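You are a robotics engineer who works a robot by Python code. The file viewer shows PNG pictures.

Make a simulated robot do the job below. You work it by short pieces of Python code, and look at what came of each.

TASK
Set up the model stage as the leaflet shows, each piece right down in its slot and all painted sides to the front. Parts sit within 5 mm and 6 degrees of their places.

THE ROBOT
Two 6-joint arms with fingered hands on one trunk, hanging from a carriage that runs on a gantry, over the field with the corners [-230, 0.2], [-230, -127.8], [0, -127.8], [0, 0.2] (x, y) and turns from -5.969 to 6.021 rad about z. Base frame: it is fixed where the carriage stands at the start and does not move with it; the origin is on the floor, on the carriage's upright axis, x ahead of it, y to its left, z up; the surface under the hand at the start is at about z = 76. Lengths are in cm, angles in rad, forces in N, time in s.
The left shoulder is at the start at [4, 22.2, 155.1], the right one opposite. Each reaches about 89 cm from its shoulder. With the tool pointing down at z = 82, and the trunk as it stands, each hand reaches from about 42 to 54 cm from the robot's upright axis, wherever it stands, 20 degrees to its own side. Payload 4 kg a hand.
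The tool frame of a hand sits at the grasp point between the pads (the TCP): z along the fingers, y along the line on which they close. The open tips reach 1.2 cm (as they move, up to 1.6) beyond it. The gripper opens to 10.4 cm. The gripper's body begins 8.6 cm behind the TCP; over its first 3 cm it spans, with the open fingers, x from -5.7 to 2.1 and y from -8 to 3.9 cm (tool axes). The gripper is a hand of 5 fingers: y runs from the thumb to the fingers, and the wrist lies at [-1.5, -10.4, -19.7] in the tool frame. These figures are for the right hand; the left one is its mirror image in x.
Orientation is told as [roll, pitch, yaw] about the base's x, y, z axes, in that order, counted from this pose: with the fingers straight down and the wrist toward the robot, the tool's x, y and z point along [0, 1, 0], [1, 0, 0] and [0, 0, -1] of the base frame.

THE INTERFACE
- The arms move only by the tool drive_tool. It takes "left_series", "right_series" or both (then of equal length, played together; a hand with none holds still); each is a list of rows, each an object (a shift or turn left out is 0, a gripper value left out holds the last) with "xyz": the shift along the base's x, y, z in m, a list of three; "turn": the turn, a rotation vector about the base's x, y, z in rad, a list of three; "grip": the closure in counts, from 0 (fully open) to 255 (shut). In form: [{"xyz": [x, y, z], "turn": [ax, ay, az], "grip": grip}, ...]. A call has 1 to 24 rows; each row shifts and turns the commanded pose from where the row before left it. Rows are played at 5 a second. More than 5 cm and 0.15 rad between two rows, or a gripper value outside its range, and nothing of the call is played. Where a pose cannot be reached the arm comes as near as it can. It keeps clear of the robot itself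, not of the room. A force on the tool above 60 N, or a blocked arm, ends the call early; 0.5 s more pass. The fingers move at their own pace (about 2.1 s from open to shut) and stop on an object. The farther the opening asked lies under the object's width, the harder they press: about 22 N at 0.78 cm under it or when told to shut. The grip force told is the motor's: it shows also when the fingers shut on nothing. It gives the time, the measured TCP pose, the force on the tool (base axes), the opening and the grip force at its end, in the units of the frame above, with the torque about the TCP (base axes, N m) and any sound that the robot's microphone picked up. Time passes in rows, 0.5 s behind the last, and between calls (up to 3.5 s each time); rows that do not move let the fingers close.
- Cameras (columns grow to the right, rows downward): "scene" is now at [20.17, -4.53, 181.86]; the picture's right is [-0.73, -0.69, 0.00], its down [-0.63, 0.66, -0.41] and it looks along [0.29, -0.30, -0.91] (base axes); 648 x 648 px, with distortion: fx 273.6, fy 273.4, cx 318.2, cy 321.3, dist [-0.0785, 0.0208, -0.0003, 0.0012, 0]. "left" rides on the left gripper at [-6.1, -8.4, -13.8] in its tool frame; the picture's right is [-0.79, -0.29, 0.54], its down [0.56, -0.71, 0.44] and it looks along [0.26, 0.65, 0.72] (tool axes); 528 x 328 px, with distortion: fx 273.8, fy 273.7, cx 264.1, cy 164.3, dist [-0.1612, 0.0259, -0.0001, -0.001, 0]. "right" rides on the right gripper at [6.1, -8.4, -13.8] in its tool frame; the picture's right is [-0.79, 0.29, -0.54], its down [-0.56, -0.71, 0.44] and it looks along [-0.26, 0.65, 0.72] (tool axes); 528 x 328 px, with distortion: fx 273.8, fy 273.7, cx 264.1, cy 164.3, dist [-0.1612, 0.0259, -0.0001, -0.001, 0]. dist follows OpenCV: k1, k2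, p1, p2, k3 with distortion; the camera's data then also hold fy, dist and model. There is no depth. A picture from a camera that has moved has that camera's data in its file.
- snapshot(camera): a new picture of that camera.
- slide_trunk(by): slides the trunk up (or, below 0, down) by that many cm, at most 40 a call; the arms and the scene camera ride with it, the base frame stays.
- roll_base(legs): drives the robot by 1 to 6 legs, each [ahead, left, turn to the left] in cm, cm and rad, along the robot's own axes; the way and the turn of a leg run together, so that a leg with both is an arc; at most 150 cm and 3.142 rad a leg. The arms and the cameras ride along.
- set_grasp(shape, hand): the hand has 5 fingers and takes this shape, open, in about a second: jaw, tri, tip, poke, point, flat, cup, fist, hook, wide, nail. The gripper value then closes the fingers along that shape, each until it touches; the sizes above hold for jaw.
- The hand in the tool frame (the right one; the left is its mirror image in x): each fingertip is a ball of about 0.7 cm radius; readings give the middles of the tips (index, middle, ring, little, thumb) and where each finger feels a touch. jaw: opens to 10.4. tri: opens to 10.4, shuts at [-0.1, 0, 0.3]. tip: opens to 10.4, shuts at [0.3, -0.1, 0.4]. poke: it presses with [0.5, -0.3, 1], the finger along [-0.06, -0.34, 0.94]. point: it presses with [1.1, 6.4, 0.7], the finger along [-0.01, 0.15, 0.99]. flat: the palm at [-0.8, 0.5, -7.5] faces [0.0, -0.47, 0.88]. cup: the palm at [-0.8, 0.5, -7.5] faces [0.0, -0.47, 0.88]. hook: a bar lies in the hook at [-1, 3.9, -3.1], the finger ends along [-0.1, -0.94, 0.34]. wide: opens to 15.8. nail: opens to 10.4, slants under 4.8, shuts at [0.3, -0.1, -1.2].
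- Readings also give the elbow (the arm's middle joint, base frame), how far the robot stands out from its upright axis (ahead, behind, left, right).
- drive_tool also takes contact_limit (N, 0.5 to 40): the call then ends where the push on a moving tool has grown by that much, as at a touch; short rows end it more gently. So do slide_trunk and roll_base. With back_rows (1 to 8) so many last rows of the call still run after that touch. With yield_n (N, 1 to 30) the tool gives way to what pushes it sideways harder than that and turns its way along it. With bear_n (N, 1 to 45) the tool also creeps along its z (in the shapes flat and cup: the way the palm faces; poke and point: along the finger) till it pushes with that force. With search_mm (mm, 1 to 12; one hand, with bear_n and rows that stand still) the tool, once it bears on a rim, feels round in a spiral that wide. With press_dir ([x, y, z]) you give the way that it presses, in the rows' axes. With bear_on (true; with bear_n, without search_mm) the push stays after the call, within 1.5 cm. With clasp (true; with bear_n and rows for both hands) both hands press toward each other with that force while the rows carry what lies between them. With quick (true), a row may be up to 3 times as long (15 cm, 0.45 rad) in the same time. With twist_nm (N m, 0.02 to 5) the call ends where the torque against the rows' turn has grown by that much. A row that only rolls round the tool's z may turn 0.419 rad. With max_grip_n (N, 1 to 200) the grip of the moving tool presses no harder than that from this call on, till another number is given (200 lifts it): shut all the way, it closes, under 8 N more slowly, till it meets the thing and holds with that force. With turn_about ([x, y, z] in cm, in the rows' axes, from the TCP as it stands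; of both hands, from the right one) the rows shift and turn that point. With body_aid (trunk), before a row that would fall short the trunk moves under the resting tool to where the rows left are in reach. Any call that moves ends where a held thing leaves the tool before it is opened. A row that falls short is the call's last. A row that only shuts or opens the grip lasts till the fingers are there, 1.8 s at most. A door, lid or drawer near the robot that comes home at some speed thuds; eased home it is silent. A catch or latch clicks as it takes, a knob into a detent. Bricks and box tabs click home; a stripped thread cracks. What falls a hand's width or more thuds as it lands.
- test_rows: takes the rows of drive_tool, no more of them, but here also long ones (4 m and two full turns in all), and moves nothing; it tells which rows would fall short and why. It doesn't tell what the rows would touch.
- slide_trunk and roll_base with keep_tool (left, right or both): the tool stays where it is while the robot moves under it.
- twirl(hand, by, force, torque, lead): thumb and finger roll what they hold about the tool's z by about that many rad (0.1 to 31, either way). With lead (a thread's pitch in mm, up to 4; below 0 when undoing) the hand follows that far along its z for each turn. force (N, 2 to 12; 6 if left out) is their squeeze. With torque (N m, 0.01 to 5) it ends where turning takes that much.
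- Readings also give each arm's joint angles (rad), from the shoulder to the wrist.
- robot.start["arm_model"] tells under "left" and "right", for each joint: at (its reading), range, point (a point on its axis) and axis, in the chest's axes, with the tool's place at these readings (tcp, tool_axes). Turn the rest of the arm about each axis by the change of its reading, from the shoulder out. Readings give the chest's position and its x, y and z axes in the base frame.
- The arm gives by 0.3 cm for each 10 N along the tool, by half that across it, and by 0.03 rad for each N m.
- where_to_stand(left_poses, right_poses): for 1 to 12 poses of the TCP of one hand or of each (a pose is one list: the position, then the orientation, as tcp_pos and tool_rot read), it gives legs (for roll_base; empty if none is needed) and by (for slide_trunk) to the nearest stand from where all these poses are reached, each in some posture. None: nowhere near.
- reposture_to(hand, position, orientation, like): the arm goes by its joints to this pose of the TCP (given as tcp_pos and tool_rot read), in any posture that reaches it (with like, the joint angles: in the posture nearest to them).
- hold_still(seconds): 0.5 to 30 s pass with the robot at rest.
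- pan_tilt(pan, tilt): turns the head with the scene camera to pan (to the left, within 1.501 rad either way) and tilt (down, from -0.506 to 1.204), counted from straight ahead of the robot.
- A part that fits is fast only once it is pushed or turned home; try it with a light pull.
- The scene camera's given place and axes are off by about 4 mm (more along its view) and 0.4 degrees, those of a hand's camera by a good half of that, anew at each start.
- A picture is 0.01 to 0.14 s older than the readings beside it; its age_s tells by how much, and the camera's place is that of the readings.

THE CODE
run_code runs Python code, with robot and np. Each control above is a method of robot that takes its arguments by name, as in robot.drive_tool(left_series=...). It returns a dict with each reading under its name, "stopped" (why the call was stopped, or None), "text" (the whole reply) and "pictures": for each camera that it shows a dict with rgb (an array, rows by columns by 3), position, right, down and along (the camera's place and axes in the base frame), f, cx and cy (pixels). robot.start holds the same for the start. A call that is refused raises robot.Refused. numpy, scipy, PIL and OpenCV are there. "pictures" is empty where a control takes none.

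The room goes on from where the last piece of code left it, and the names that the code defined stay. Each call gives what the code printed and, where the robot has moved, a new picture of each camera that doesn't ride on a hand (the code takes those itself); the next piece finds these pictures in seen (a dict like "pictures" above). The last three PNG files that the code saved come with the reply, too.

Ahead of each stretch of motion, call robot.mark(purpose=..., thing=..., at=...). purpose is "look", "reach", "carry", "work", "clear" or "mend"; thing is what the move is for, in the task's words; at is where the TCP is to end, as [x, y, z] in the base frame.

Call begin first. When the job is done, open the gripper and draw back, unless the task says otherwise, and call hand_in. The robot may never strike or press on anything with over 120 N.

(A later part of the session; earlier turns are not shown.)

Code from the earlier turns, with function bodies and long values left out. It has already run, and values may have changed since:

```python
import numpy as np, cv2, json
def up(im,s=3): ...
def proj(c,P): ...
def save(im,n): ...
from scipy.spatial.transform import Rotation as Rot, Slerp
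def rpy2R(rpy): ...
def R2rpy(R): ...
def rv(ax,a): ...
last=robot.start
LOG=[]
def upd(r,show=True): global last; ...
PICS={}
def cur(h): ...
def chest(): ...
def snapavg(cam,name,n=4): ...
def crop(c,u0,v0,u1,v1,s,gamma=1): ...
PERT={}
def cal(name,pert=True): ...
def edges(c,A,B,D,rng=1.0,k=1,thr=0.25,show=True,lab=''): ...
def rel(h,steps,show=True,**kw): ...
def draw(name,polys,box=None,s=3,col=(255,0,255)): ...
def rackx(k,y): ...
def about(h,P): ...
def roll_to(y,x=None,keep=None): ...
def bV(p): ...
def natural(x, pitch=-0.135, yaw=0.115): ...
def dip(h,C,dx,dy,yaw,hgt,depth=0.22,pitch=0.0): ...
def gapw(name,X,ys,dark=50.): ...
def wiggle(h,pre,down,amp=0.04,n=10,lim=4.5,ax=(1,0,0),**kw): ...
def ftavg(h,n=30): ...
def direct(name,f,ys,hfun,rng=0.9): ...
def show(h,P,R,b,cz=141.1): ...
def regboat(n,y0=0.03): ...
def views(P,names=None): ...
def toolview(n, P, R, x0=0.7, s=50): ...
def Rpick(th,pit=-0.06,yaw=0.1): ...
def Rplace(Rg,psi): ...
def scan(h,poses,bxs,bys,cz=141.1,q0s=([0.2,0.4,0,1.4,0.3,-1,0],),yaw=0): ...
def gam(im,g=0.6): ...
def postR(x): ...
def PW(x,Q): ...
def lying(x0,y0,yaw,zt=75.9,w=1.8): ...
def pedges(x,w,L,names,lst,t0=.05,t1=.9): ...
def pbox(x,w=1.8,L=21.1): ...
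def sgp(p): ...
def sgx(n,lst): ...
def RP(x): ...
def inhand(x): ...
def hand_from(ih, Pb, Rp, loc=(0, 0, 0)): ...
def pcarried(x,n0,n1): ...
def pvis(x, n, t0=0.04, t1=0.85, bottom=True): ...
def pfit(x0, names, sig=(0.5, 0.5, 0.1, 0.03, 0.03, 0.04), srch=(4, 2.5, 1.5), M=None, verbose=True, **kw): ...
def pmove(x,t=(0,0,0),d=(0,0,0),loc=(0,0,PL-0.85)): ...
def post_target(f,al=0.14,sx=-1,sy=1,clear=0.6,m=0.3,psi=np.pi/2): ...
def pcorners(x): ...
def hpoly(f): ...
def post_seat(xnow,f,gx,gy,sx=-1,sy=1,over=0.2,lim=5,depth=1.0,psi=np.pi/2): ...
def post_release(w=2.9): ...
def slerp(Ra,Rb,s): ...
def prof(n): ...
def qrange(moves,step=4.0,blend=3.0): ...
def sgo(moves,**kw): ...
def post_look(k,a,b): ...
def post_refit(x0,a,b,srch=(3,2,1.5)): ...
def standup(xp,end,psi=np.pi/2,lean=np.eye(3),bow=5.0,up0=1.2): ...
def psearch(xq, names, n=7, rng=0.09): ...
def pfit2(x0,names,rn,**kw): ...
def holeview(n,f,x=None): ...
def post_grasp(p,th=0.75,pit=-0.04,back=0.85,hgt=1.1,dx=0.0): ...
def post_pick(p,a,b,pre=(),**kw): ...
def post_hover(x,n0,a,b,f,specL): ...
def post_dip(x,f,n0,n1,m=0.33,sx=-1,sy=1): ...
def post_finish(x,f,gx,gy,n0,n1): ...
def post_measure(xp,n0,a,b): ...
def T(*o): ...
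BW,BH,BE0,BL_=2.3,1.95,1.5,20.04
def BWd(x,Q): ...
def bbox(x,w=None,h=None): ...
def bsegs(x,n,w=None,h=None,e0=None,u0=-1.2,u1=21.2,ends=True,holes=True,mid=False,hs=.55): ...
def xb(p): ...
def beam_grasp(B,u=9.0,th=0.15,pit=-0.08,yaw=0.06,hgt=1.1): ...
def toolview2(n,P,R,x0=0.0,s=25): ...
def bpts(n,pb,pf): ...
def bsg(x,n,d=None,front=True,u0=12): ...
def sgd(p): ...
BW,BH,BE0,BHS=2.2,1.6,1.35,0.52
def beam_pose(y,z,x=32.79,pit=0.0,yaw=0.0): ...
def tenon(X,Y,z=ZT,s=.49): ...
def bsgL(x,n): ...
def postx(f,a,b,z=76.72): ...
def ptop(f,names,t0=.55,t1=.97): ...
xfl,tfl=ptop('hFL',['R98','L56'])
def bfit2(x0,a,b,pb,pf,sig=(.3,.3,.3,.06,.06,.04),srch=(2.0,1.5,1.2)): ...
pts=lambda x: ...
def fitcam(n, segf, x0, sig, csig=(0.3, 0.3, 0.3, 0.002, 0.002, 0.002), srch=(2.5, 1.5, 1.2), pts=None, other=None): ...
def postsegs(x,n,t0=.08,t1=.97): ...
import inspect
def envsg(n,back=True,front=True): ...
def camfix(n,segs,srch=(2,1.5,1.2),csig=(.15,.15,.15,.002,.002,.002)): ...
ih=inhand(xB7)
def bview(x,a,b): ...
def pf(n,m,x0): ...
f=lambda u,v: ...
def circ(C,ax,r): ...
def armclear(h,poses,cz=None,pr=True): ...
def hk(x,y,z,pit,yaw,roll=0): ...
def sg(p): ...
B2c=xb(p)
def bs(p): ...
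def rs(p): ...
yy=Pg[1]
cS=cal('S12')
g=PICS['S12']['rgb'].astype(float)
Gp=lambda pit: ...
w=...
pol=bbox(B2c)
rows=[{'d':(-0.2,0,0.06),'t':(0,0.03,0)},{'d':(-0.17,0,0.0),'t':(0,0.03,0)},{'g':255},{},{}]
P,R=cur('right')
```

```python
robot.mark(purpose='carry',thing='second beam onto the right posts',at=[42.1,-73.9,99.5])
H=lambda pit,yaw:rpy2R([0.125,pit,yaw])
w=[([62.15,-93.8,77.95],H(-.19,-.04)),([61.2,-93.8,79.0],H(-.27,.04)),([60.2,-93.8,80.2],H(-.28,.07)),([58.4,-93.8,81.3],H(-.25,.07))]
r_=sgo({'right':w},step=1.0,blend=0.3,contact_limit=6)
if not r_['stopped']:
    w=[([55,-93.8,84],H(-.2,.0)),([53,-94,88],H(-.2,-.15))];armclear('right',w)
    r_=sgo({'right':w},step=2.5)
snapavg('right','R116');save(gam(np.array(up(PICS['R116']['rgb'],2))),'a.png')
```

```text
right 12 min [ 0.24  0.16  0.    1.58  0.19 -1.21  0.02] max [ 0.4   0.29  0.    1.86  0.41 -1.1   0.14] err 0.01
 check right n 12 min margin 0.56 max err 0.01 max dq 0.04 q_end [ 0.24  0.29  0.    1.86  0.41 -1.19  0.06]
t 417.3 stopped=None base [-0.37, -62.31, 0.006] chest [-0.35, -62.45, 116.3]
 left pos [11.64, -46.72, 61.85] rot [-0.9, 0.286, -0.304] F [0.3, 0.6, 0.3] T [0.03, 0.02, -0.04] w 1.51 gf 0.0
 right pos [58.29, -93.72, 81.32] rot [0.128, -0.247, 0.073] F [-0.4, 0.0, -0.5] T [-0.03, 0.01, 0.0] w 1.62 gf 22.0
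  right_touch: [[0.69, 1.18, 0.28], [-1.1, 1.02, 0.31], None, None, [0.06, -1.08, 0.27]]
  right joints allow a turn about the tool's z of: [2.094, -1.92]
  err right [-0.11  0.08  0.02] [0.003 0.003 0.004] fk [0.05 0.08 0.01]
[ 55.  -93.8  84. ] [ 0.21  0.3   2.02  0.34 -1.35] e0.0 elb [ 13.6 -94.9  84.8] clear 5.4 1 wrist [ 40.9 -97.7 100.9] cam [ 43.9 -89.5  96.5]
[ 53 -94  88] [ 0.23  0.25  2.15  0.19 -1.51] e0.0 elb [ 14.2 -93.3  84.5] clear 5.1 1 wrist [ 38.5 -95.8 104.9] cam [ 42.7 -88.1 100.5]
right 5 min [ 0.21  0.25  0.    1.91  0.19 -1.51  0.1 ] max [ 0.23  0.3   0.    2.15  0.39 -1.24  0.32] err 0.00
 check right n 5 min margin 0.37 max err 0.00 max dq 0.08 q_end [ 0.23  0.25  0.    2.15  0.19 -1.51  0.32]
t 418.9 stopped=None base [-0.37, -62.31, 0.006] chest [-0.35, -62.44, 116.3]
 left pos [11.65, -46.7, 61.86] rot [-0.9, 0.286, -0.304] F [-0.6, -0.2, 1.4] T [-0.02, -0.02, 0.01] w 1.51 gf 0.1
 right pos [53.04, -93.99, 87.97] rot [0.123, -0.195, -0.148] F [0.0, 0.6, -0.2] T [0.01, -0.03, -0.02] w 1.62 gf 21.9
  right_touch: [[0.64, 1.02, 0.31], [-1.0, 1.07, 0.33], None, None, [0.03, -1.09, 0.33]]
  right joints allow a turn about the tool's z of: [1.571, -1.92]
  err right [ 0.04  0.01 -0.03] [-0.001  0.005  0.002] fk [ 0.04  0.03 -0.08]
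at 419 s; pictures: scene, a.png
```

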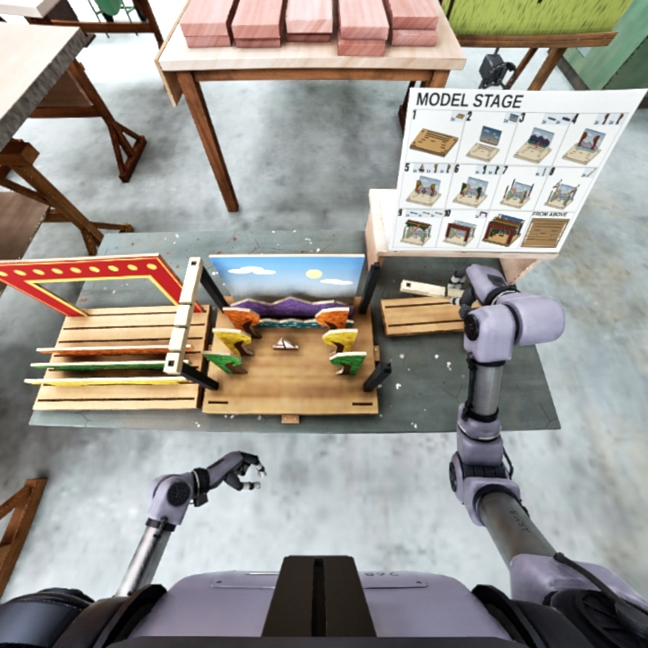

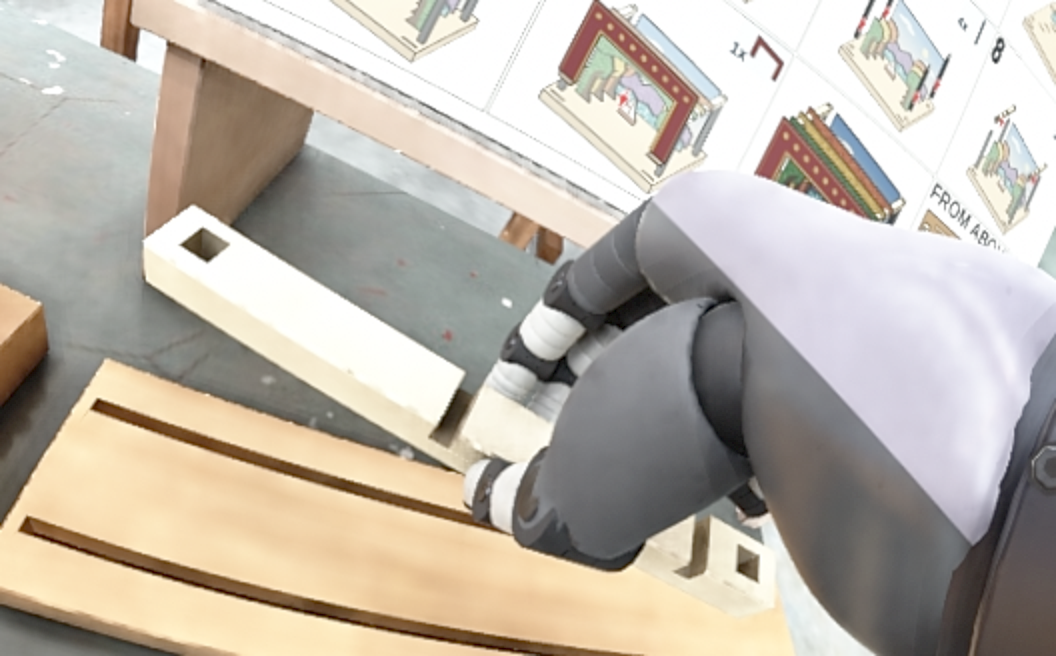

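```python
r_=robot.slide_trunk(by=25);upd(r_,False);print(r_['chest position'],r_['right_tcp_pos'],r_['stopped'])
roll_to(-38,-15)
snapavg('right','R117');snapavg('scene','S14')
P,R=cur('right')
# in-hand pose from the grasp picture
x0=np.r_[BWd(B2c,[[0,0,0]])[0]+[-0.22,0,0.05],0,0,B2c[5]]
st=PICS['R115']['state'];P5=np.array(st['right_tcp_pos']);R5=rpy2R(st['right_tool_rot'])
ih2=(R5.T@(x0[:3]-P5),R5.T@RP(x0));print(ih2[0].round(2),ih[0].round(2))
Pt,Rt=hand_from(ih2,[32.87,-73.5,101.0],np.eye(3));print(Pt.round(2),np.round(R2rpy(Rt),3))
c,Rc=chest();Plo=c+np.array([41.1,17.5,-38.5]);Rlo=rpy2R([-0.6,-0.3,-0.45])
mv={'right':[(Pt+[0,0,5],slerp(R,Rt,.85)),(Pt,Rt)],'left':[(Plo,Rlo)]};print(qrange(mv))
save(gam(np.array(up(PICS['R117']['rgb'],2))),'a.png')
```

```text
[-0.43, -62.37, 141.27] [52.99, -93.9, 112.87] None
roll t 424.8 None [-14.81, -38.32, 141.08] [1.0, 0.0043, 0.0001] L [-3.0, -22.54, 86.83] R [38.49, -69.89, 112.99]
[-9.11 -0.39  0.35] [-9.31 -1.12 -0.26]
[ 41.87 -73.4  102.51] [ 0.124 -0.107 -1.534]
right 13 min [ 0.24 -0.09  0.    1.34 -0.83 -1.64  0.33] max [ 0.48  0.22  0.    2.14  0.14 -1.51  1.47] err 0.00
left 13 min [-0.81  0.36  0.    2.14  1.15 -1.09 -0.13] max [-0.17  0.45  0.    2.24  1.2  -1.01 -0.03] err 0.00
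True
at 425 s; pictures: scene, a.png
```

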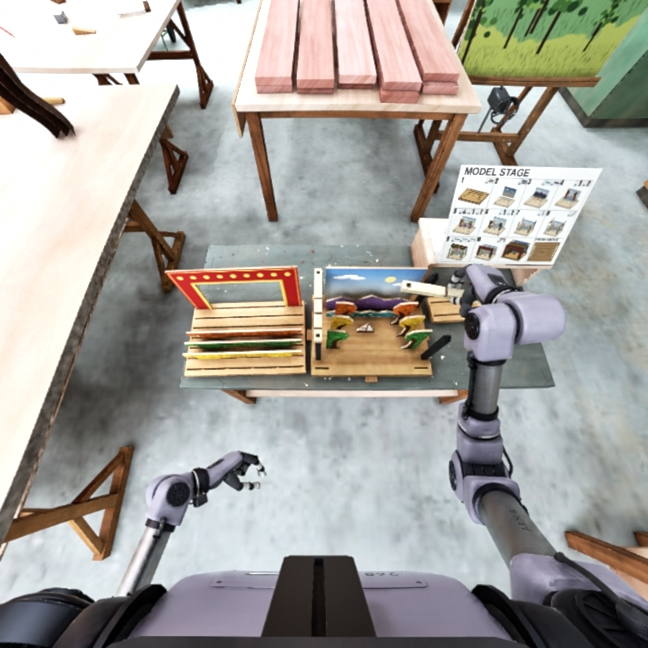

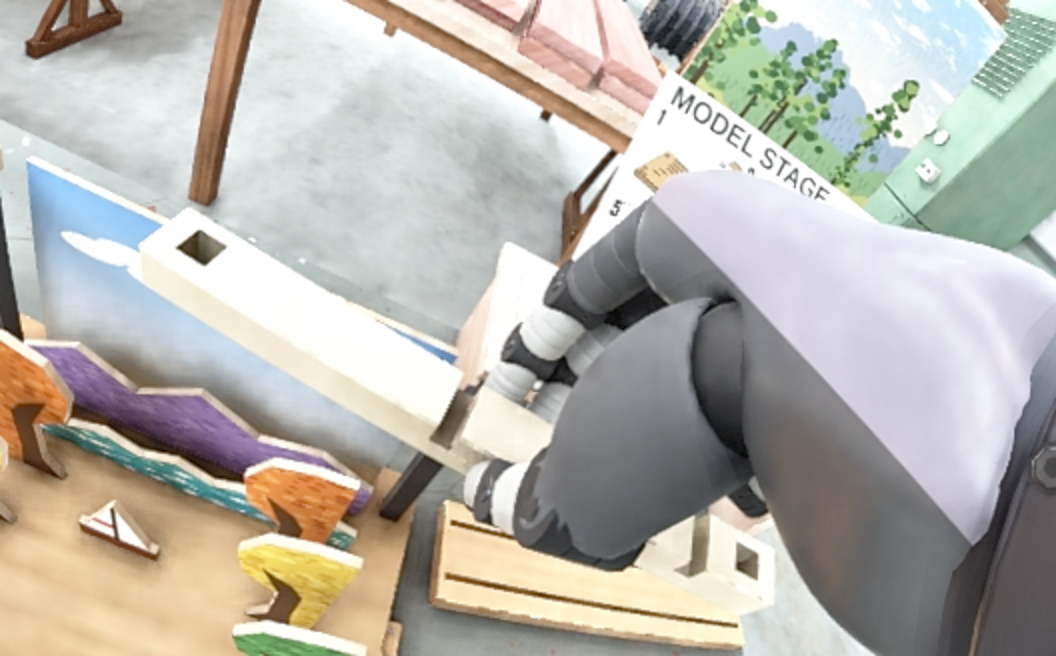

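```python
Pt,Rt=hand_from(ih2,[32.87,-73.5,100.6],np.eye(3));P,R=cur('right')
mv={'right':[(Pt+[0,0,4],slerp(R,Rt,.9)),(Pt,Rt)],'left':[(Plo,Rlo)]}
r_=sgo(mv,step=4.0,tail=1)
snapavg('right','R118');snapavg('left','L65');PERT['R118']=PERT['R101'].copy();PERT['L65']=np.zeros(6)
P,R=cur('right');xC=np.r_[P+R@ih2[0],Rot.from_matrix(R@ih2[1]).as_euler('xyz')];print(xC.round(3))
pol=bbox(xC)+tenon(32.85,-73.5)+tenon(52.9,-73.5)
save(gam(draw('R118',pol,s=2)),'a.png');save(draw('L65',pol,s=2),'b.png')
```

```text
right 13 min [ 0.24 -0.09  0.    1.33 -0.83 -1.63  0.33] max [ 0.47  0.22  0.    2.14  0.14 -1.5   1.48] err 0.00
left 13 min [-0.81  0.36  0.    2.14  1.15 -1.09 -0.13] max [-0.17  0.45  0.    2.24  1.2  -1.01 -0.03] err 0.00
 check right n 13 min margin 0.31 max err 0.00 max dq 0.14 q_end [ 0.47 -0.09  0.    1.33 -0.83 -1.63  1.48]
 check left n 13 min margin 0.27 max err 0.00 max dq 0.07 q_end [-0.17  0.44  0.    2.16  1.2  -1.09 -0.13]
t 428.0 stopped=None base [-15.07, -37.77, 0.004] chest [-14.84, -38.27, 141.08]
 left pos [26.36, -20.8, 102.45] rot [-0.603, -0.298, -0.449] F [0.3, 0.7, 0.4] T [-0.05, 0.01, 0.01] w 1.51 gf 0.1
 right pos [41.9, -73.43, 102.19] rot [0.128, -0.109, -1.535] F [-0.2, 0.4, 0.2] T [-0.03, 0.04, -0.04] w 1.62 gf 21.8
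  right_touch: [[0.74, 1.11, 0.33], [-0.97, 1.02, 0.3], None, None, [0.03, -1.08, 0.26]]
  left joints allow a turn about the tool's z of: [1.571, -1.222]
  right joints allow a turn about the tool's z of: [0.698, -3.316]
  err right [ 0.03 -0.03  0.08] [-0.002 -0.004 -0.001] fk [ 0.07 -0.04  0.05]
  err left [ 0.07  0.02 -0.13] [-0.002  0.003  0.   ] fk [ 0.2  -0.02 -0.1 ]
[ 3.29090e+01 -7.35260e+01  1.00644e+02 -2.00000e-03 -4.00000e-03
 -1.00000e-03]
at 428 s; pictures: scene, a.png, b.png
```

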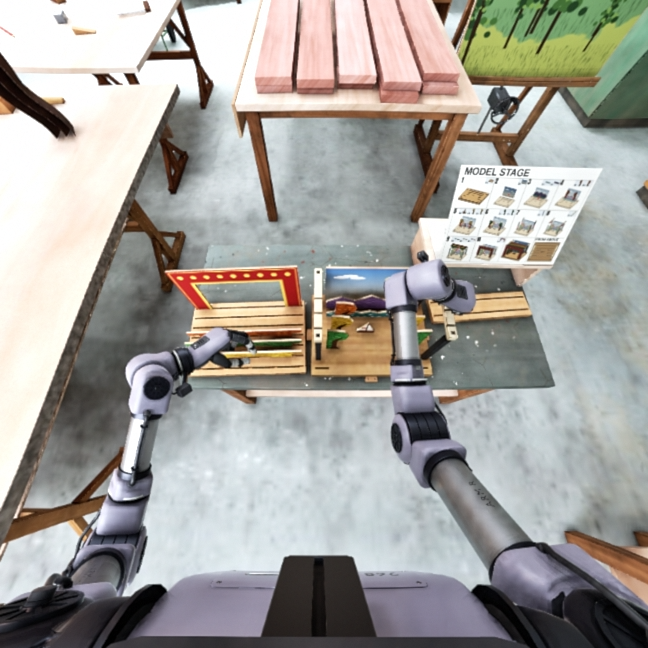

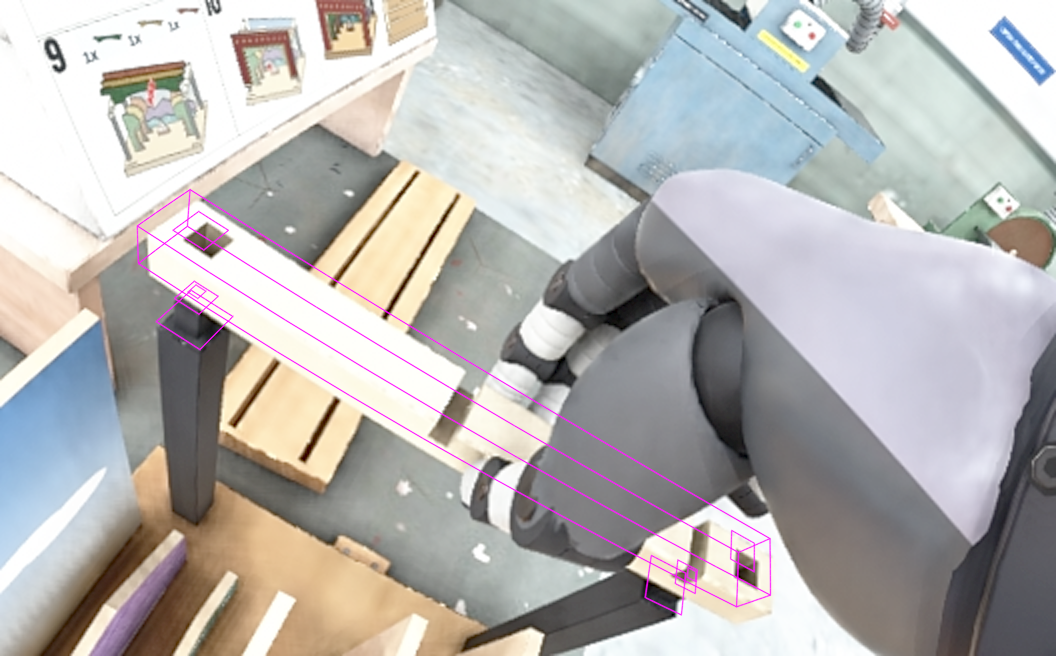

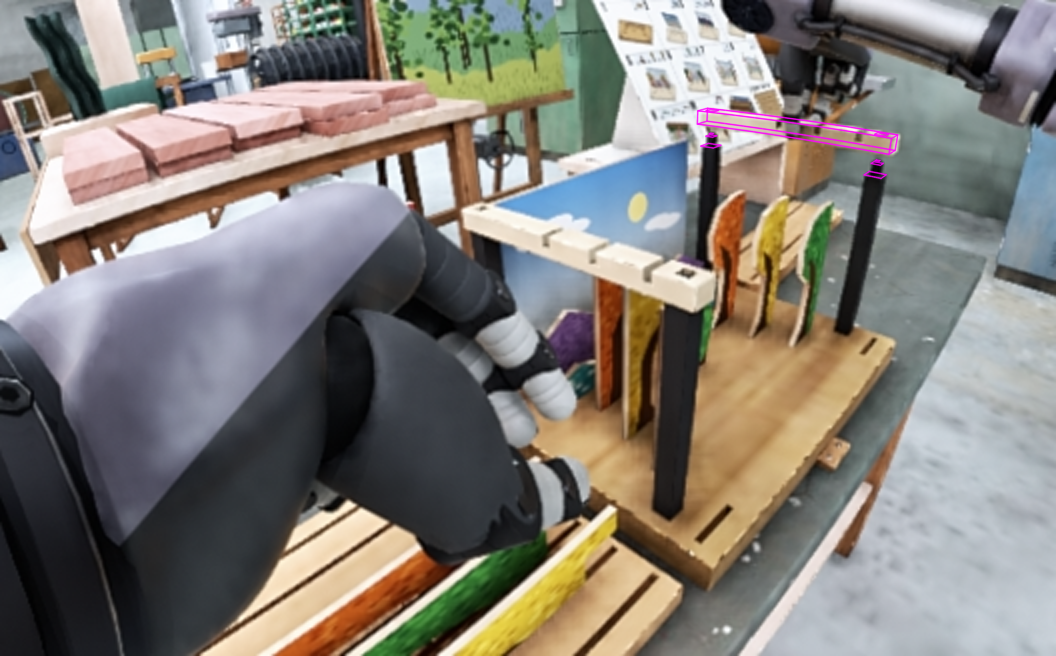

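```python
xbr=postx('hBR',0,0.004);xfr=postx('hFR',0,0.003)
tfr=PW(xfr,[[0,0,22.6]])[0];tbr=PW(xbr,[[0,0,22.6]])[0];print(tfr.round(2),tbr.round(2))
def fixR(n):camfix(n,postsegs(xbr,n,.1,.9)+postsegs(xfr,n,.3,.9),srch=(3,2,1.5,1.2),csig=(.2,.2,.1,.002,.002,.002))
def fixL(n):camfix(n,postsegs(xbr,n,.55,.95)+postsegs(xfr,n,.1,.95)+postsegs(xfl,n,.1,.9),csig=(.15,.15,.15,.001,.001,.001))
fixR('R118');fixL('L65')
xC1=bfit2(xC,'R118','L65',(207,239),(747,568));print(BWd(xC1,[[0,0,0],[BL_,0,0],[9.1,0,0]]).round(2))
def bview2(x,a,b):
    pol=bbox(x)+tenon(*tfr[:2])+tenon(*tbr[:2])
    save(np.vstack([np.hstack([gam(draw(a,pol,box=(60,90,148,190),s=6)),gam(draw(a,pol,box=(308,228,396,328),s=6))]),draw(b,pol,box=(335,35,467,110),s=8)]),'b.png')
bview2(xC1,'R118','L65')
```

```text
[ 32.85 -73.5   99.32] [ 52.92 -73.5   99.32]
R118 [-0.282  0.197  0.165 -0.    -0.002  0.001] ['4 0.01', '6 -0.04', '4 0.07', '6 -0.03', '2 0.11', '4 0.05', '5 -0.08']
L65 [-0.249  0.093 -0.167  0.    -0.002  0.   ] ['1 0.13', '4 -0.10', '1 -1.24', '4 0.23', '4 0.05', '5 -0.09', '4 0.06', '5 -0.02', '5 -0.01', '6 -0.29', '5 0.20', '6 0.06']
fit [ 3.25850e+01 -7.29000e+01  1.00726e+02 -4.90000e-02  7.00000e-03
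 -3.10000e-02] 
 sd [0.02  0.021 0.026 0.008 0.002 0.002]
  res ['R118:12 0.33/0.08', 'R118:12 -0.15/0.09', 'R118:2 0.07/0.04', 'R118:3 0.04/0.13', 'R118:2 0.11/0.11', 'R118:4 0.08/0.08', 'R118:0 0.00/0.00', 'R118:1 -0.78/0.00', 'R118:0 0.00/0.00', 'R118:1 -0.68/0.00', 'R118:1 -0.30/0.00', 'R118:1 -1.23/0.00', 'R118:1 -0.05/0.00', 'R118:1 -0.63/0.00', 'R118:1 -0.14/0.00', 'L65:4 0.01/0.20', 'L65:4 -0.08/0.44', 'L65:4 -0.33/0.27', 'L65:2 -0.29/0.03', 'L65:1 -0.31/0.00', 'L65:1 -0.35/0.00', 'L65:4 0.01/0.20', 'L65:4 -0.08/0.44', 'L65:4 -0.33/0.27', 'L65:2 -0.29/0.03', 'L65:1 -0.31/0.00', 'L65:1 -0.35/0.00']
[[ 32.58 -72.9  100.73]
 [ 52.61 -73.52 100.59]
 [ 41.68 -73.18 100.66]]
at 428 s; pictures: b.png
```

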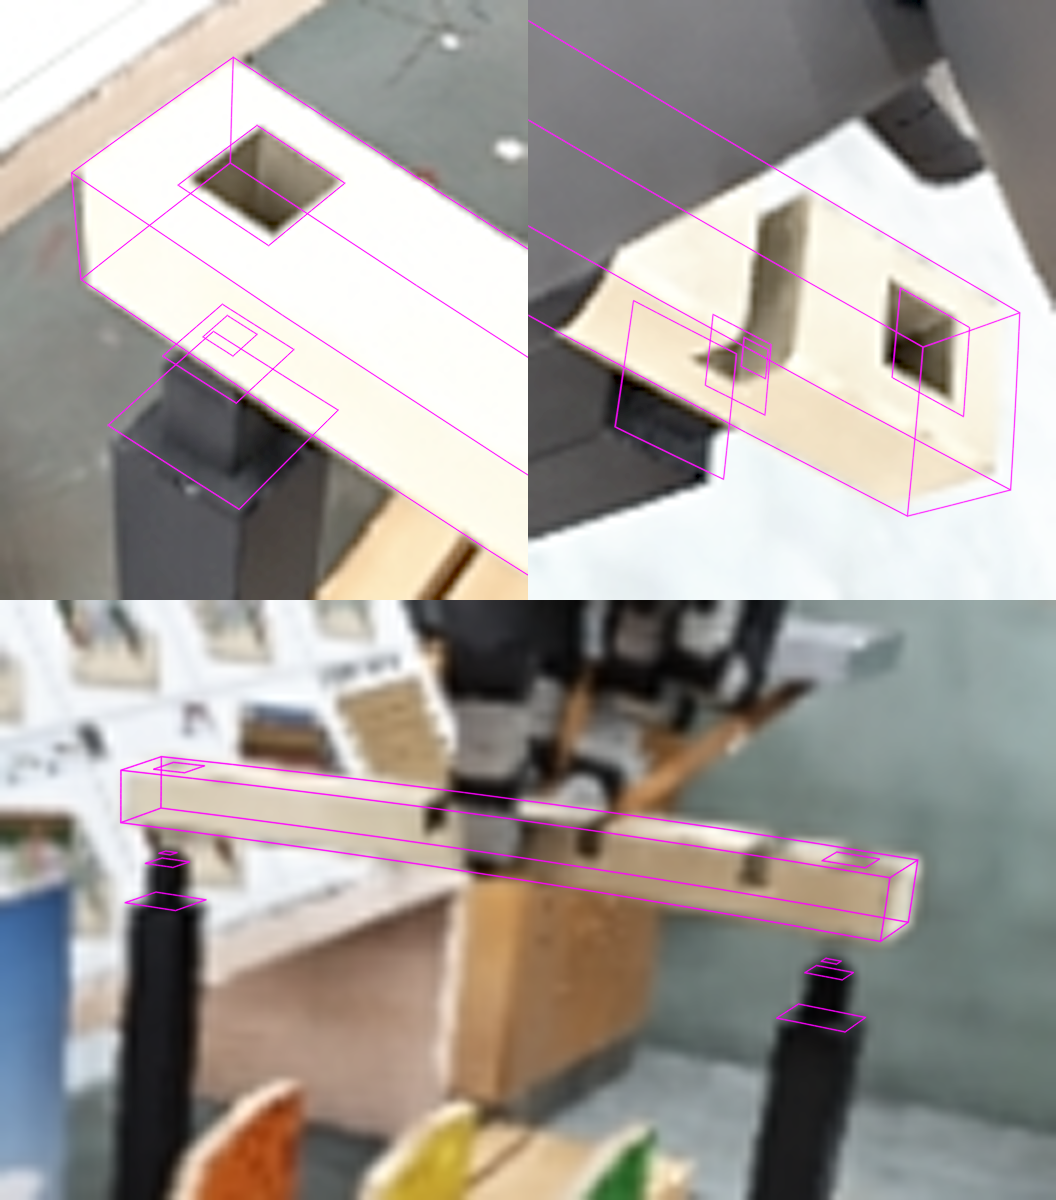

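```python
ih2=inhand(xC1);Pt,Rt=hand_from(ih2,[32.88,-73.47,99.85],rv([0,0,1],-0.004)@rv([1,0,0],-0.01));P,R=cur('right')
d=Pt-P;t=Rot.from_matrix(Rt@R.T).as_rotvec();print(d.round(2),t.round(3))
r_=rel('right',[{'d':d/3,'t':t/3}]*3+[{}],contact_limit=4)
snapavg('right','R119');snapavg('left','L66');PERT['R119']=PERT['R118'].copy();PERT['L66']=PERT['L65'].copy()
fixR('R119');fixL('L66')
P,R=cur('right');xC2=np.r_[P+R@ih2[0],Rot.from_matrix(R@ih2[1]).as_euler('xyz')];print(xC2.round(3))
def holes(n,x):
    # dark centroid near the predicted holes
    c=cal(n);g=c['rgb'].astype(float).mean(2);o=[]
    for u in(BL_,0):
        uv=proj(c,BWd(x,[[u,0,BH]])[0]);u0,v0=np.round(uv).astype(int)
        for k in range(3):
            W=g[v0-14:v0+15,u0-14:u0+15];m=(W<0.72*np.percentile(W,80)).astype(np.uint8);nl,lab,stt,cen=cv2.connectedComponentsWithStats(m)
            j=min([j for j in range(1,nl) if stt[j,4]>25],key=lambda j:np.hypot(*(cen[j]-14)));q=cen[j]+[u0-14,v0-14];u0,v0=np.round(q).astype(int)
        o.append((q+.25)*2)
    print('holes',np.round(o,1).tolist());return o
pb,pf_=holes('R119',xC2)
xC2=bfit2(xC2,'R119','L66',tuple(pb),tuple(pf_));print(BWd(xC2,[[0,0,0],[BL_,0,0],[9.1,0,0]]).round(2))
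bview2(xC2,'R119','L66')
```

```text
[ 0.3  -0.38 -0.82] [ 0.039 -0.007  0.027]
t 429.2 stop=None right [42.15, -73.68, 101.28] [0.136, -0.07, -1.509] F [0.3, -0.4, -0.3] T [-0.01, -0.02, 0.03] w 1.58 gf 21.9
    right_touch [[0.68, 1.06, 0.36], [-0.97, 0.99, 0.29], None, None, [0.03, -1.17, 0.29]]
R119 [-0.151  0.148  0.192  0.    -0.002  0.002] ['3 -0.05', '6 0.01', '3 0.08', '6 -0.01', '2 0.09', '6 0.00', '3 -0.05']
L66 [-0.273  0.124 -0.217  0.001 -0.002  0.001] ['1 0.08', '4 -0.11', '4 0.25', '4 -0.01', '5 -0.08', '4 0.02', '5 -0.01', '5 0.02', '6 -0.26', '5 0.20', '6 0.09']
[ 3.2832e+01 -7.3341e+01  9.9777e+01 -1.0000e-02  1.0000e-03 -4.0000e-03]
holes [[206.2, 242.7], [746.1, 567.6]]
fit [ 3.2899e+01 -7.3619e+01  9.9869e+01 -3.0000e-03 -3.0000e-03  1.0000e-02] 
 sd [0.018 0.021 0.024 0.012 0.002 0.002]
  res ['R119:12 0.05/0.12', 'R119:12 -0.00/0.06', 'R119:1 0.28/0.00', 'R119:3 -0.04/0.13', 'R119:2 -0.22/0.07', 'R119:4 0.18/0.17', 'R119:1 0.07/0.00', 'R119:1 -0.87/0.00', 'R119:1 0.34/0.00', 'R119:1 -0.98/0.00', 'R119:1 0.82/0.00', 'R119:1 -1.15/0.00', 'R119:1 -0.26/0.00', 'R119:1 -0.67/0.00', 'R119:1 -0.41/0.00', 'L66:4 0.54/0.29', 'L66:4 0.24/0.28', 'L66:4 0.10/0.37', 'L66:2 0.06/0.10', 'L66:1 0.07/0.00', 'L66:1 -0.42/0.00', 'L66:4 0.54/0.29', 'L66:4 0.24/0.28', 'L66:4 0.10/0.37', 'L66:2 0.06/0.10', 'L66:1 0.07/0.00', 'L66:1 -0.42/0.00']
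[[ 32.9  -73.62  99.87]
 [ 52.94 -73.43  99.93]
 [ 42.   -73.53  99.9 ]]
at 429 s; pictures: scene, b.png
```

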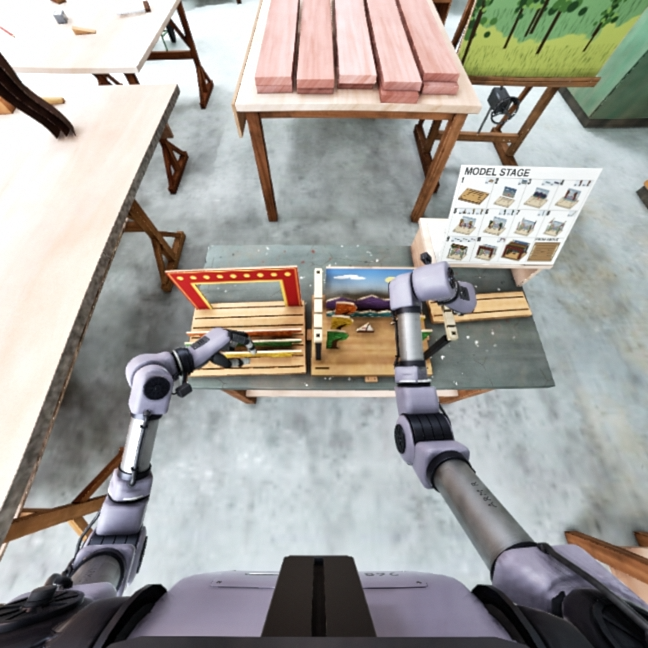

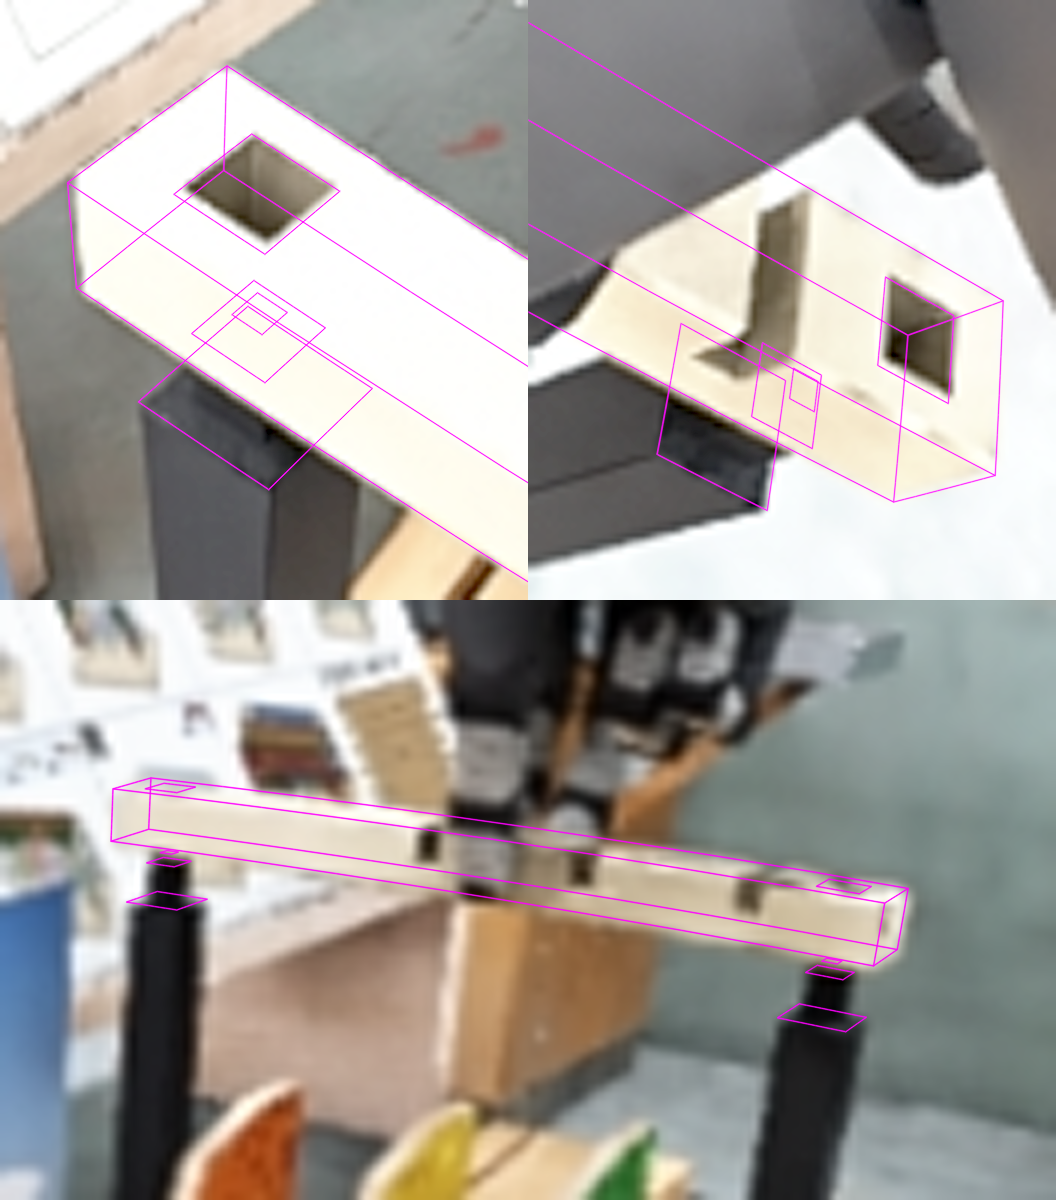

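```python
rows=[{'d':(0,0.08,-0.1),'t':(0,0,-0.007)}]+[{'d':(0,0,-0.18)}]*5+[{}]
r_=rel('right',rows,contact_limit=4)
snapavg('right','R120');snapavg('left','L67');PERT['R120']=PERT['R119'].copy();PERT['L67']=PERT['L66'].copy()
xT=np.array([32.87,-73.5,99.9-(101.28-cur('right')[0][2]),0,0,0]);bview2(xT,'R120','L67')
```

```text
t 431.0 stop=None right [42.05, -73.56, 100.34] [0.138, -0.069, -1.516] F [0.6, 0.0, -0.5] T [-0.03, 0.05, 0.0] w 1.6 gf 22.5
    right_touch [[0.8, 1.11, 0.37], [-0.98, 1.07, 0.32], None, None, [-0.12, -1.06, 0.35]]
at 431 s; pictures: scene, b.png
```

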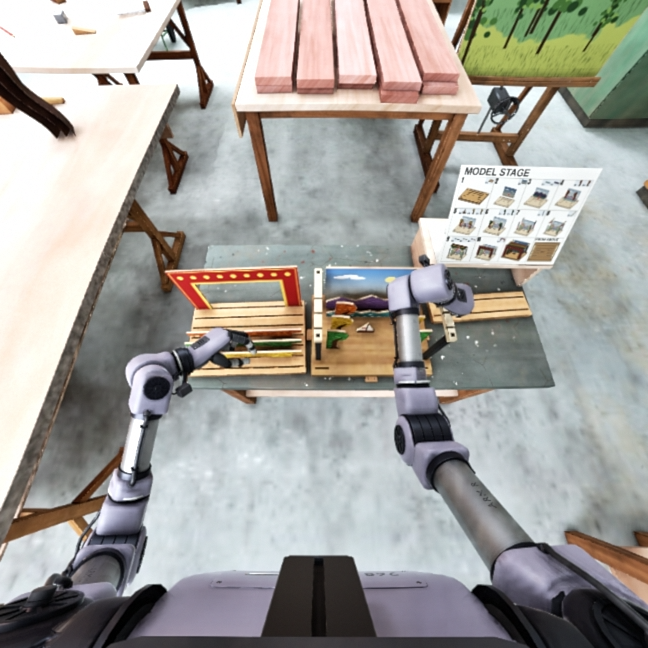

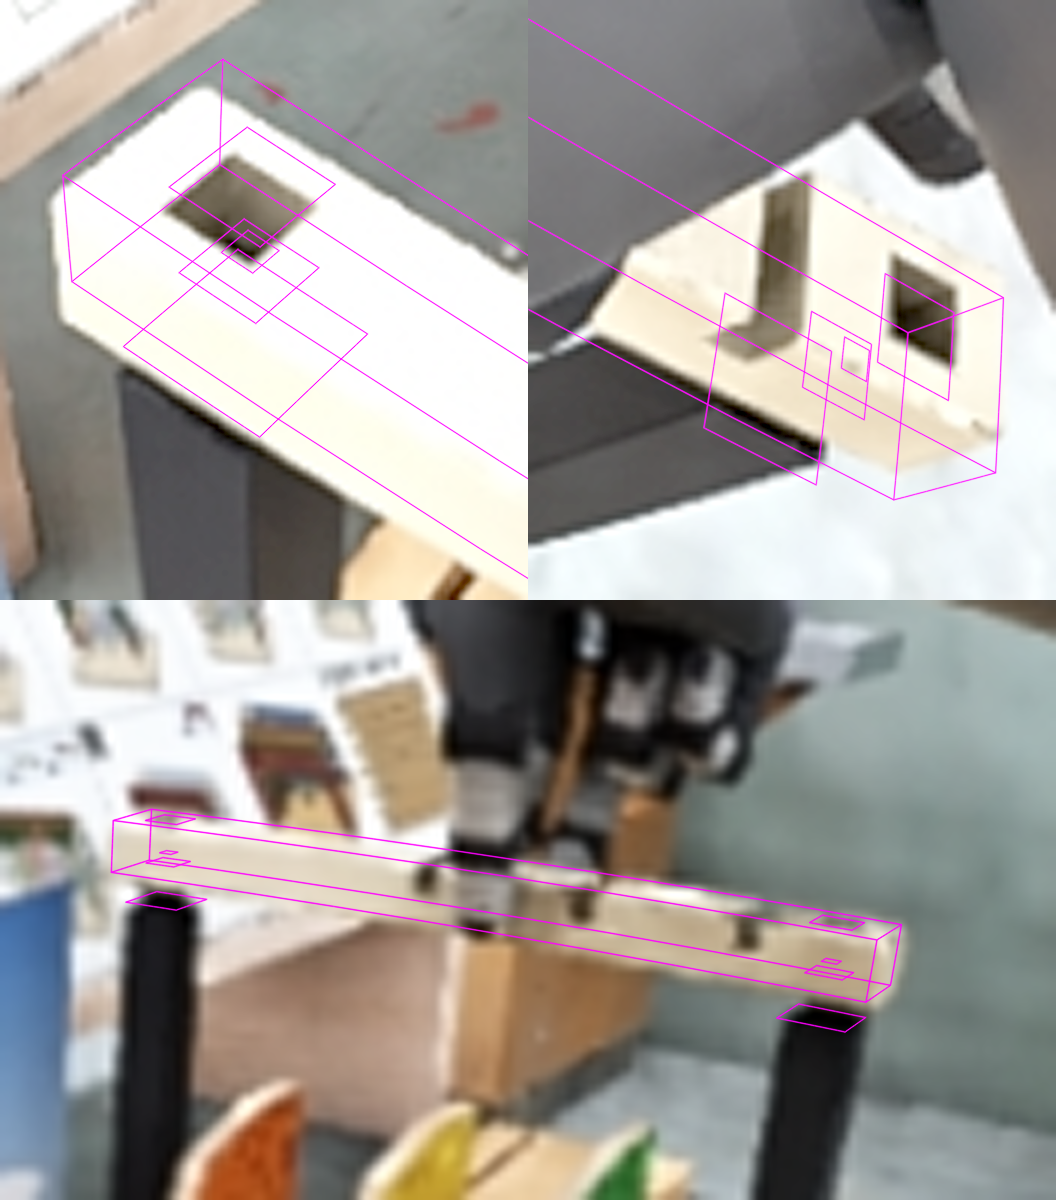

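```python
rows=[{'d':(0,-0.01,-0.25),'t':(0,0,-0.005)}]*4+[{'d':(0,0,-0.12)}]+[{},{}]
r_=rel('right',rows,contact_limit=7)
snapavg('right','R121');snapavg('left','L68');PERT['R121']=PERT['R119'].copy();PERT['L68']=PERT['L66'].copy()
xT=np.array([32.87,-73.5,98.0,0,0,0]);bview2(xT,'R121','L68')
```

```text
t 432.8 stop=stopped in row 7 (right hand): the force on the tool changed by as much as was asked; the commanded pose now lies on the row's line, as far along as the tool got right [42.22, -73.77, 99.67] [0.138, -0.071, -1.536] F [-0.9, 0.7, 1.2] T [0.0, 0.03, -0.04] w 1.59 gf 21.8
    left_mean force [-0.07, -0.35, -0.01]
    right_mean force [-1.08, 0.58, 6.56]
    right_touch [[0.68, 1.11, 0.25], [-1.02, 1.02, 0.32], None, None, [-0.09, -1.04, 0.28]]
    stopped in row 7 (right hand) the force on the tool changed by as much as was asked; the commanded pose now lies on the row's line, as far along as the tool got
at 433 s; pictures: scene, b.png
```

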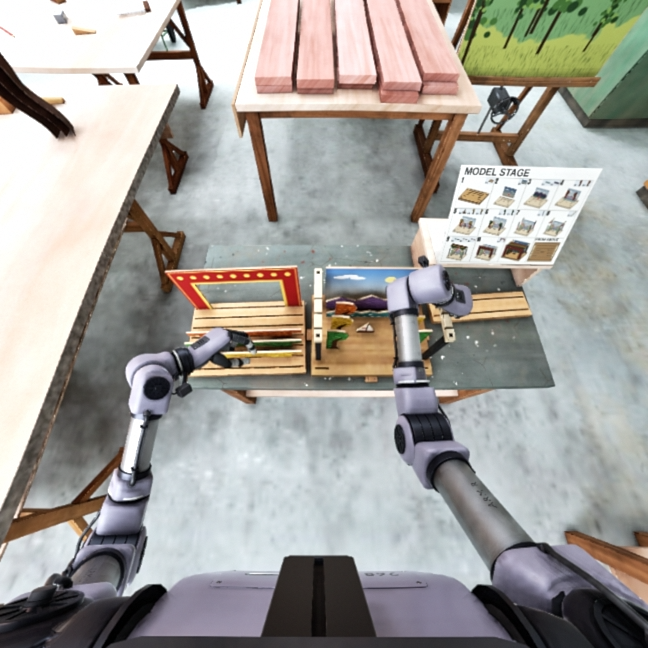

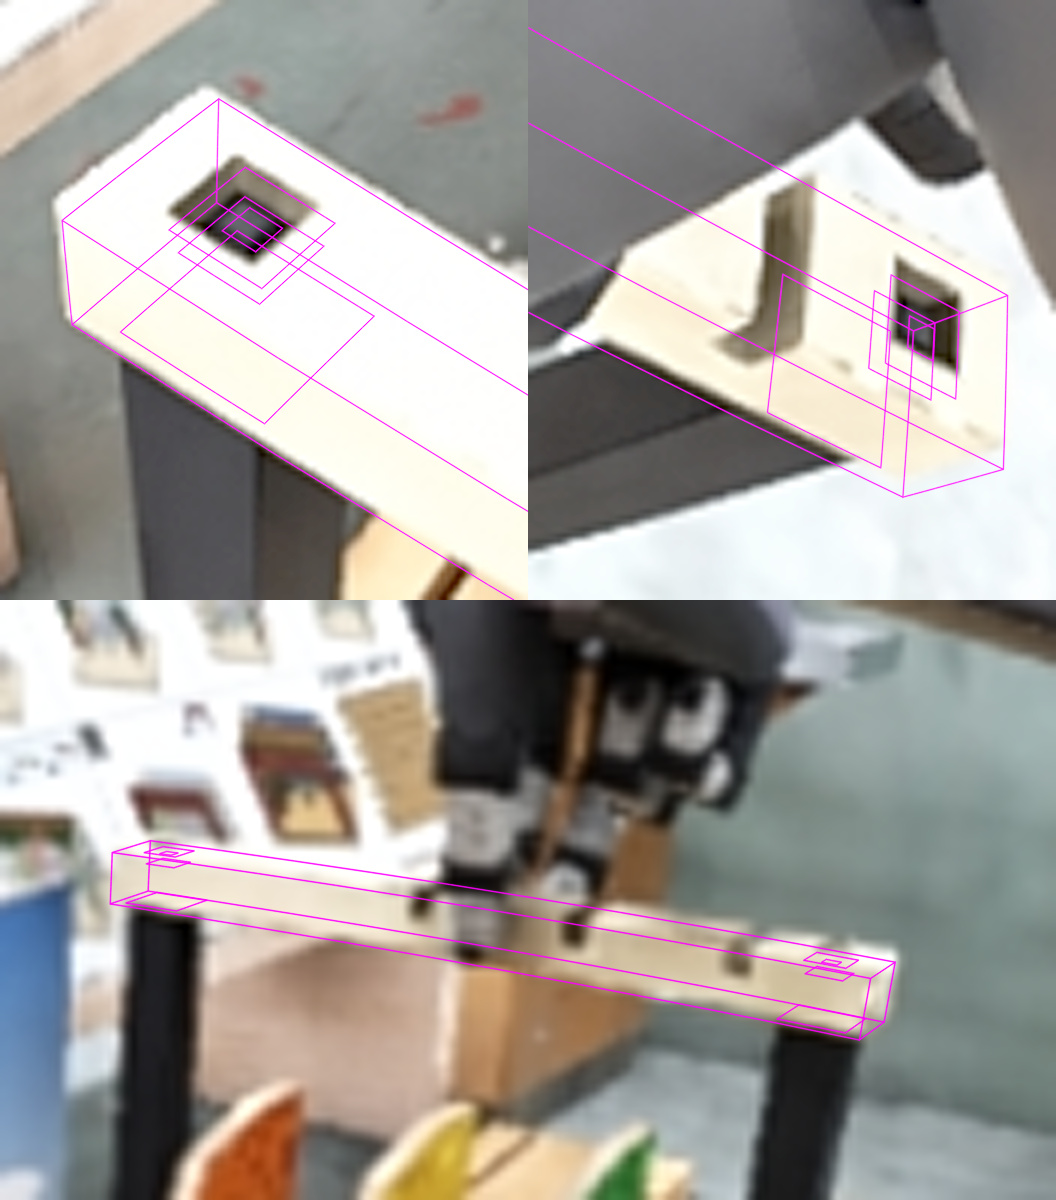

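```python
print([round(rackx(k,-12.3),2) for k in range(7)])
RL0=rpy2R([0,-0.135,-0.1]);RLk=rpy2R([0,-0.135,-0.063])
poses=[([rackx(3,-12.3),-12.3,82.2],RLk),([rackx(5,-12.3),-12.3,82.2],RLk),([36,-12.3,107],RLk),([43.85,-55.67,99],RL0),([34.85,-55.67,107],RL0)]
for cz in (141.1,136,132):
    print('cz',cz);scan('left',poses,[-8,-14],[-70,-76],cz)
```

```text
[52.1, 48.3, 44.5, 40.7, 36.9, 33.1, 29.3]
cz 141.1
(-8, -70) -- [0.21, 0.65, 0.94, 1.21, -0.61, -0.79] [-0.13, 0.76, 1.24, 1.28, -0.49, -0.63] [-0.39, 1.4, 1.86, 1.35, -0.47, 0.09] e9.9 [0.08, -0.4, 1.87, -0.27, -1.16, -0.23] e0.7 [-0.0, -0.4, 2.31, -0.44, -1.44, -0.56] e15.0
(-8, -76) -- [0.67, 0.69, 0.18, 1.54, -0.74, -1.47] e1.5 [0.06, 0.81, 0.91, 1.61, -0.61, -1.04] [-0.34, 1.4, 1.6, 1.5, -0.48, -0.12] e3.9 [0.09, -0.2, 1.92, -0.09, -1.23, -0.17] [-0.02, -0.36, 2.35, -0.18, -1.53, -0.32]
(-14, -70) -- [0.61, 0.57, 0.43, 1.26, -0.64, -1.13] e0.5 [0.13, 0.67, 1.02, 1.22, -0.6, -0.74] [-0.11, 1.19, 1.69, 1.14, -0.72, 0.07] [0.25, -0.34, 1.66, -0.24, -1.13, -0.14] [0.12, -0.4, 2.11, -0.37, -1.42, -0.36] e7.7
(-14, -76) -- [0.59, 0.62, 0.45, 1.32, -0.69, -1.15] e5.2 [0.52, 0.71, 0.38, 1.53, -0.72, -1.34] [0.02, 1.18, 1.46, 1.34, -0.78, -0.23] [0.25, -0.16, 1.71, -0.08, -1.18, -0.12] [0.13, -0.28, 2.16, -0.15, -1.51, -0.23]
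cz 136
(-8, -70) -- [0.08, 0.73, 1.2, 1.1, -0.65, -0.51] [-0.26, 0.88, 1.44, 1.17, -0.47, -0.35] [-0.38, 1.57, 1.9, 1.38, -0.47, 0.23] e11.4 [0.15, -0.4, 1.97, -0.31, -1.31, -0.27] e3.3 [0.16, -0.4, 2.38, -0.59, -1.6, -0.64] e19.4
(-8, -76) -- [0.28, 0.77, 0.87, 1.35, -0.72, -0.87] [-0.12, 0.93, 1.19, 1.52, -0.55, -0.74] [-0.41, 1.62, 1.68, 1.63, -0.42, -0.02] e7.5 [0.15, -0.23, 2.02, -0.12, -1.39, -0.18] [0.11, -0.4, 2.41, -0.24, -1.72, -0.36]
(-14, -70) -- [0.38, 0.62, 0.9, 1.06, -0.72, -0.69] [0.01, 0.76, 1.26, 1.12, -0.62, -0.48] [-0.31, 1.52, 1.75, 1.28, -0.51, 0.25] [0.3, -0.37, 1.76, -0.27, -1.27, -0.16] [0.24, -0.4, 2.18, -0.44, -1.57, -0.4] e10.1
(-14, -76) -- [0.6, 0.67, 0.53, 1.25, -0.76, -1.04] e1.8 [0.19, 0.8, 0.96, 1.37, -0.69, -0.82] [-0.05, 1.34, 1.54, 1.45, -0.74, -0.14] [0.3, -0.18, 1.81, -0.09, -1.33, -0.13] [0.24, -0.3, 2.23, -0.19, -1.67, -0.25]
cz 132
(-8, -70) -- [0.02, 0.8, 1.35, 1.06, -0.68, -0.36] [-0.36, 1.0, 1.57, 1.11, -0.43, -0.14] [-0.26, 1.59, 1.94, 1.4, -0.61, 0.26] e12.5 [0.21, -0.4, 2.03, -0.35, -1.43, -0.3] e5.1 [0.3, -0.4, 2.41, -0.72, -1.72, -0.69] e22.1
(-8, -76) -- [0.17, 0.84, 1.08, 1.3, -0.73, -0.66] [-0.24, 1.04, 1.35, 1.51, -0.49, -0.56] [-0.29, 1.64, 1.73, 1.59, -0.53, 0.06] e9.7 [0.22, -0.25, 2.08, -0.14, -1.52, -0.2] [0.24, -0.4, 2.45, -0.3, -1.87, -0.38] e0.8
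(-14, -70) -- [0.3, 0.68, 1.09, 1.0, -0.78, -0.52] [-0.06, 0.84, 1.4, 1.08, -0.64, -0.31] [-0.42, 1.76, 1.77, 1.44, -0.36, 0.31] e2.4 [0.36, -0.39, 1.82, -0.29, -1.38, -0.18] [0.34, -0.4, 2.21, -0.5, -1.69, -0.42] e11.3
(-14, -76) -- [0.55, 0.72, 0.68, 1.19, -0.81, -0.89] [0.08, 0.88, 1.15, 1.33, -0.69, -0.63] [-0.21, 1.59, 1.57, 1.68, -0.58, -0.12] [0.36, -0.19, 1.87, -0.11, -1.45, -0.14] [0.34, -0.32, 2.26, -0.22, -1.81, -0.26]
at 433 s; pictures: none, as the robot has not moved
```

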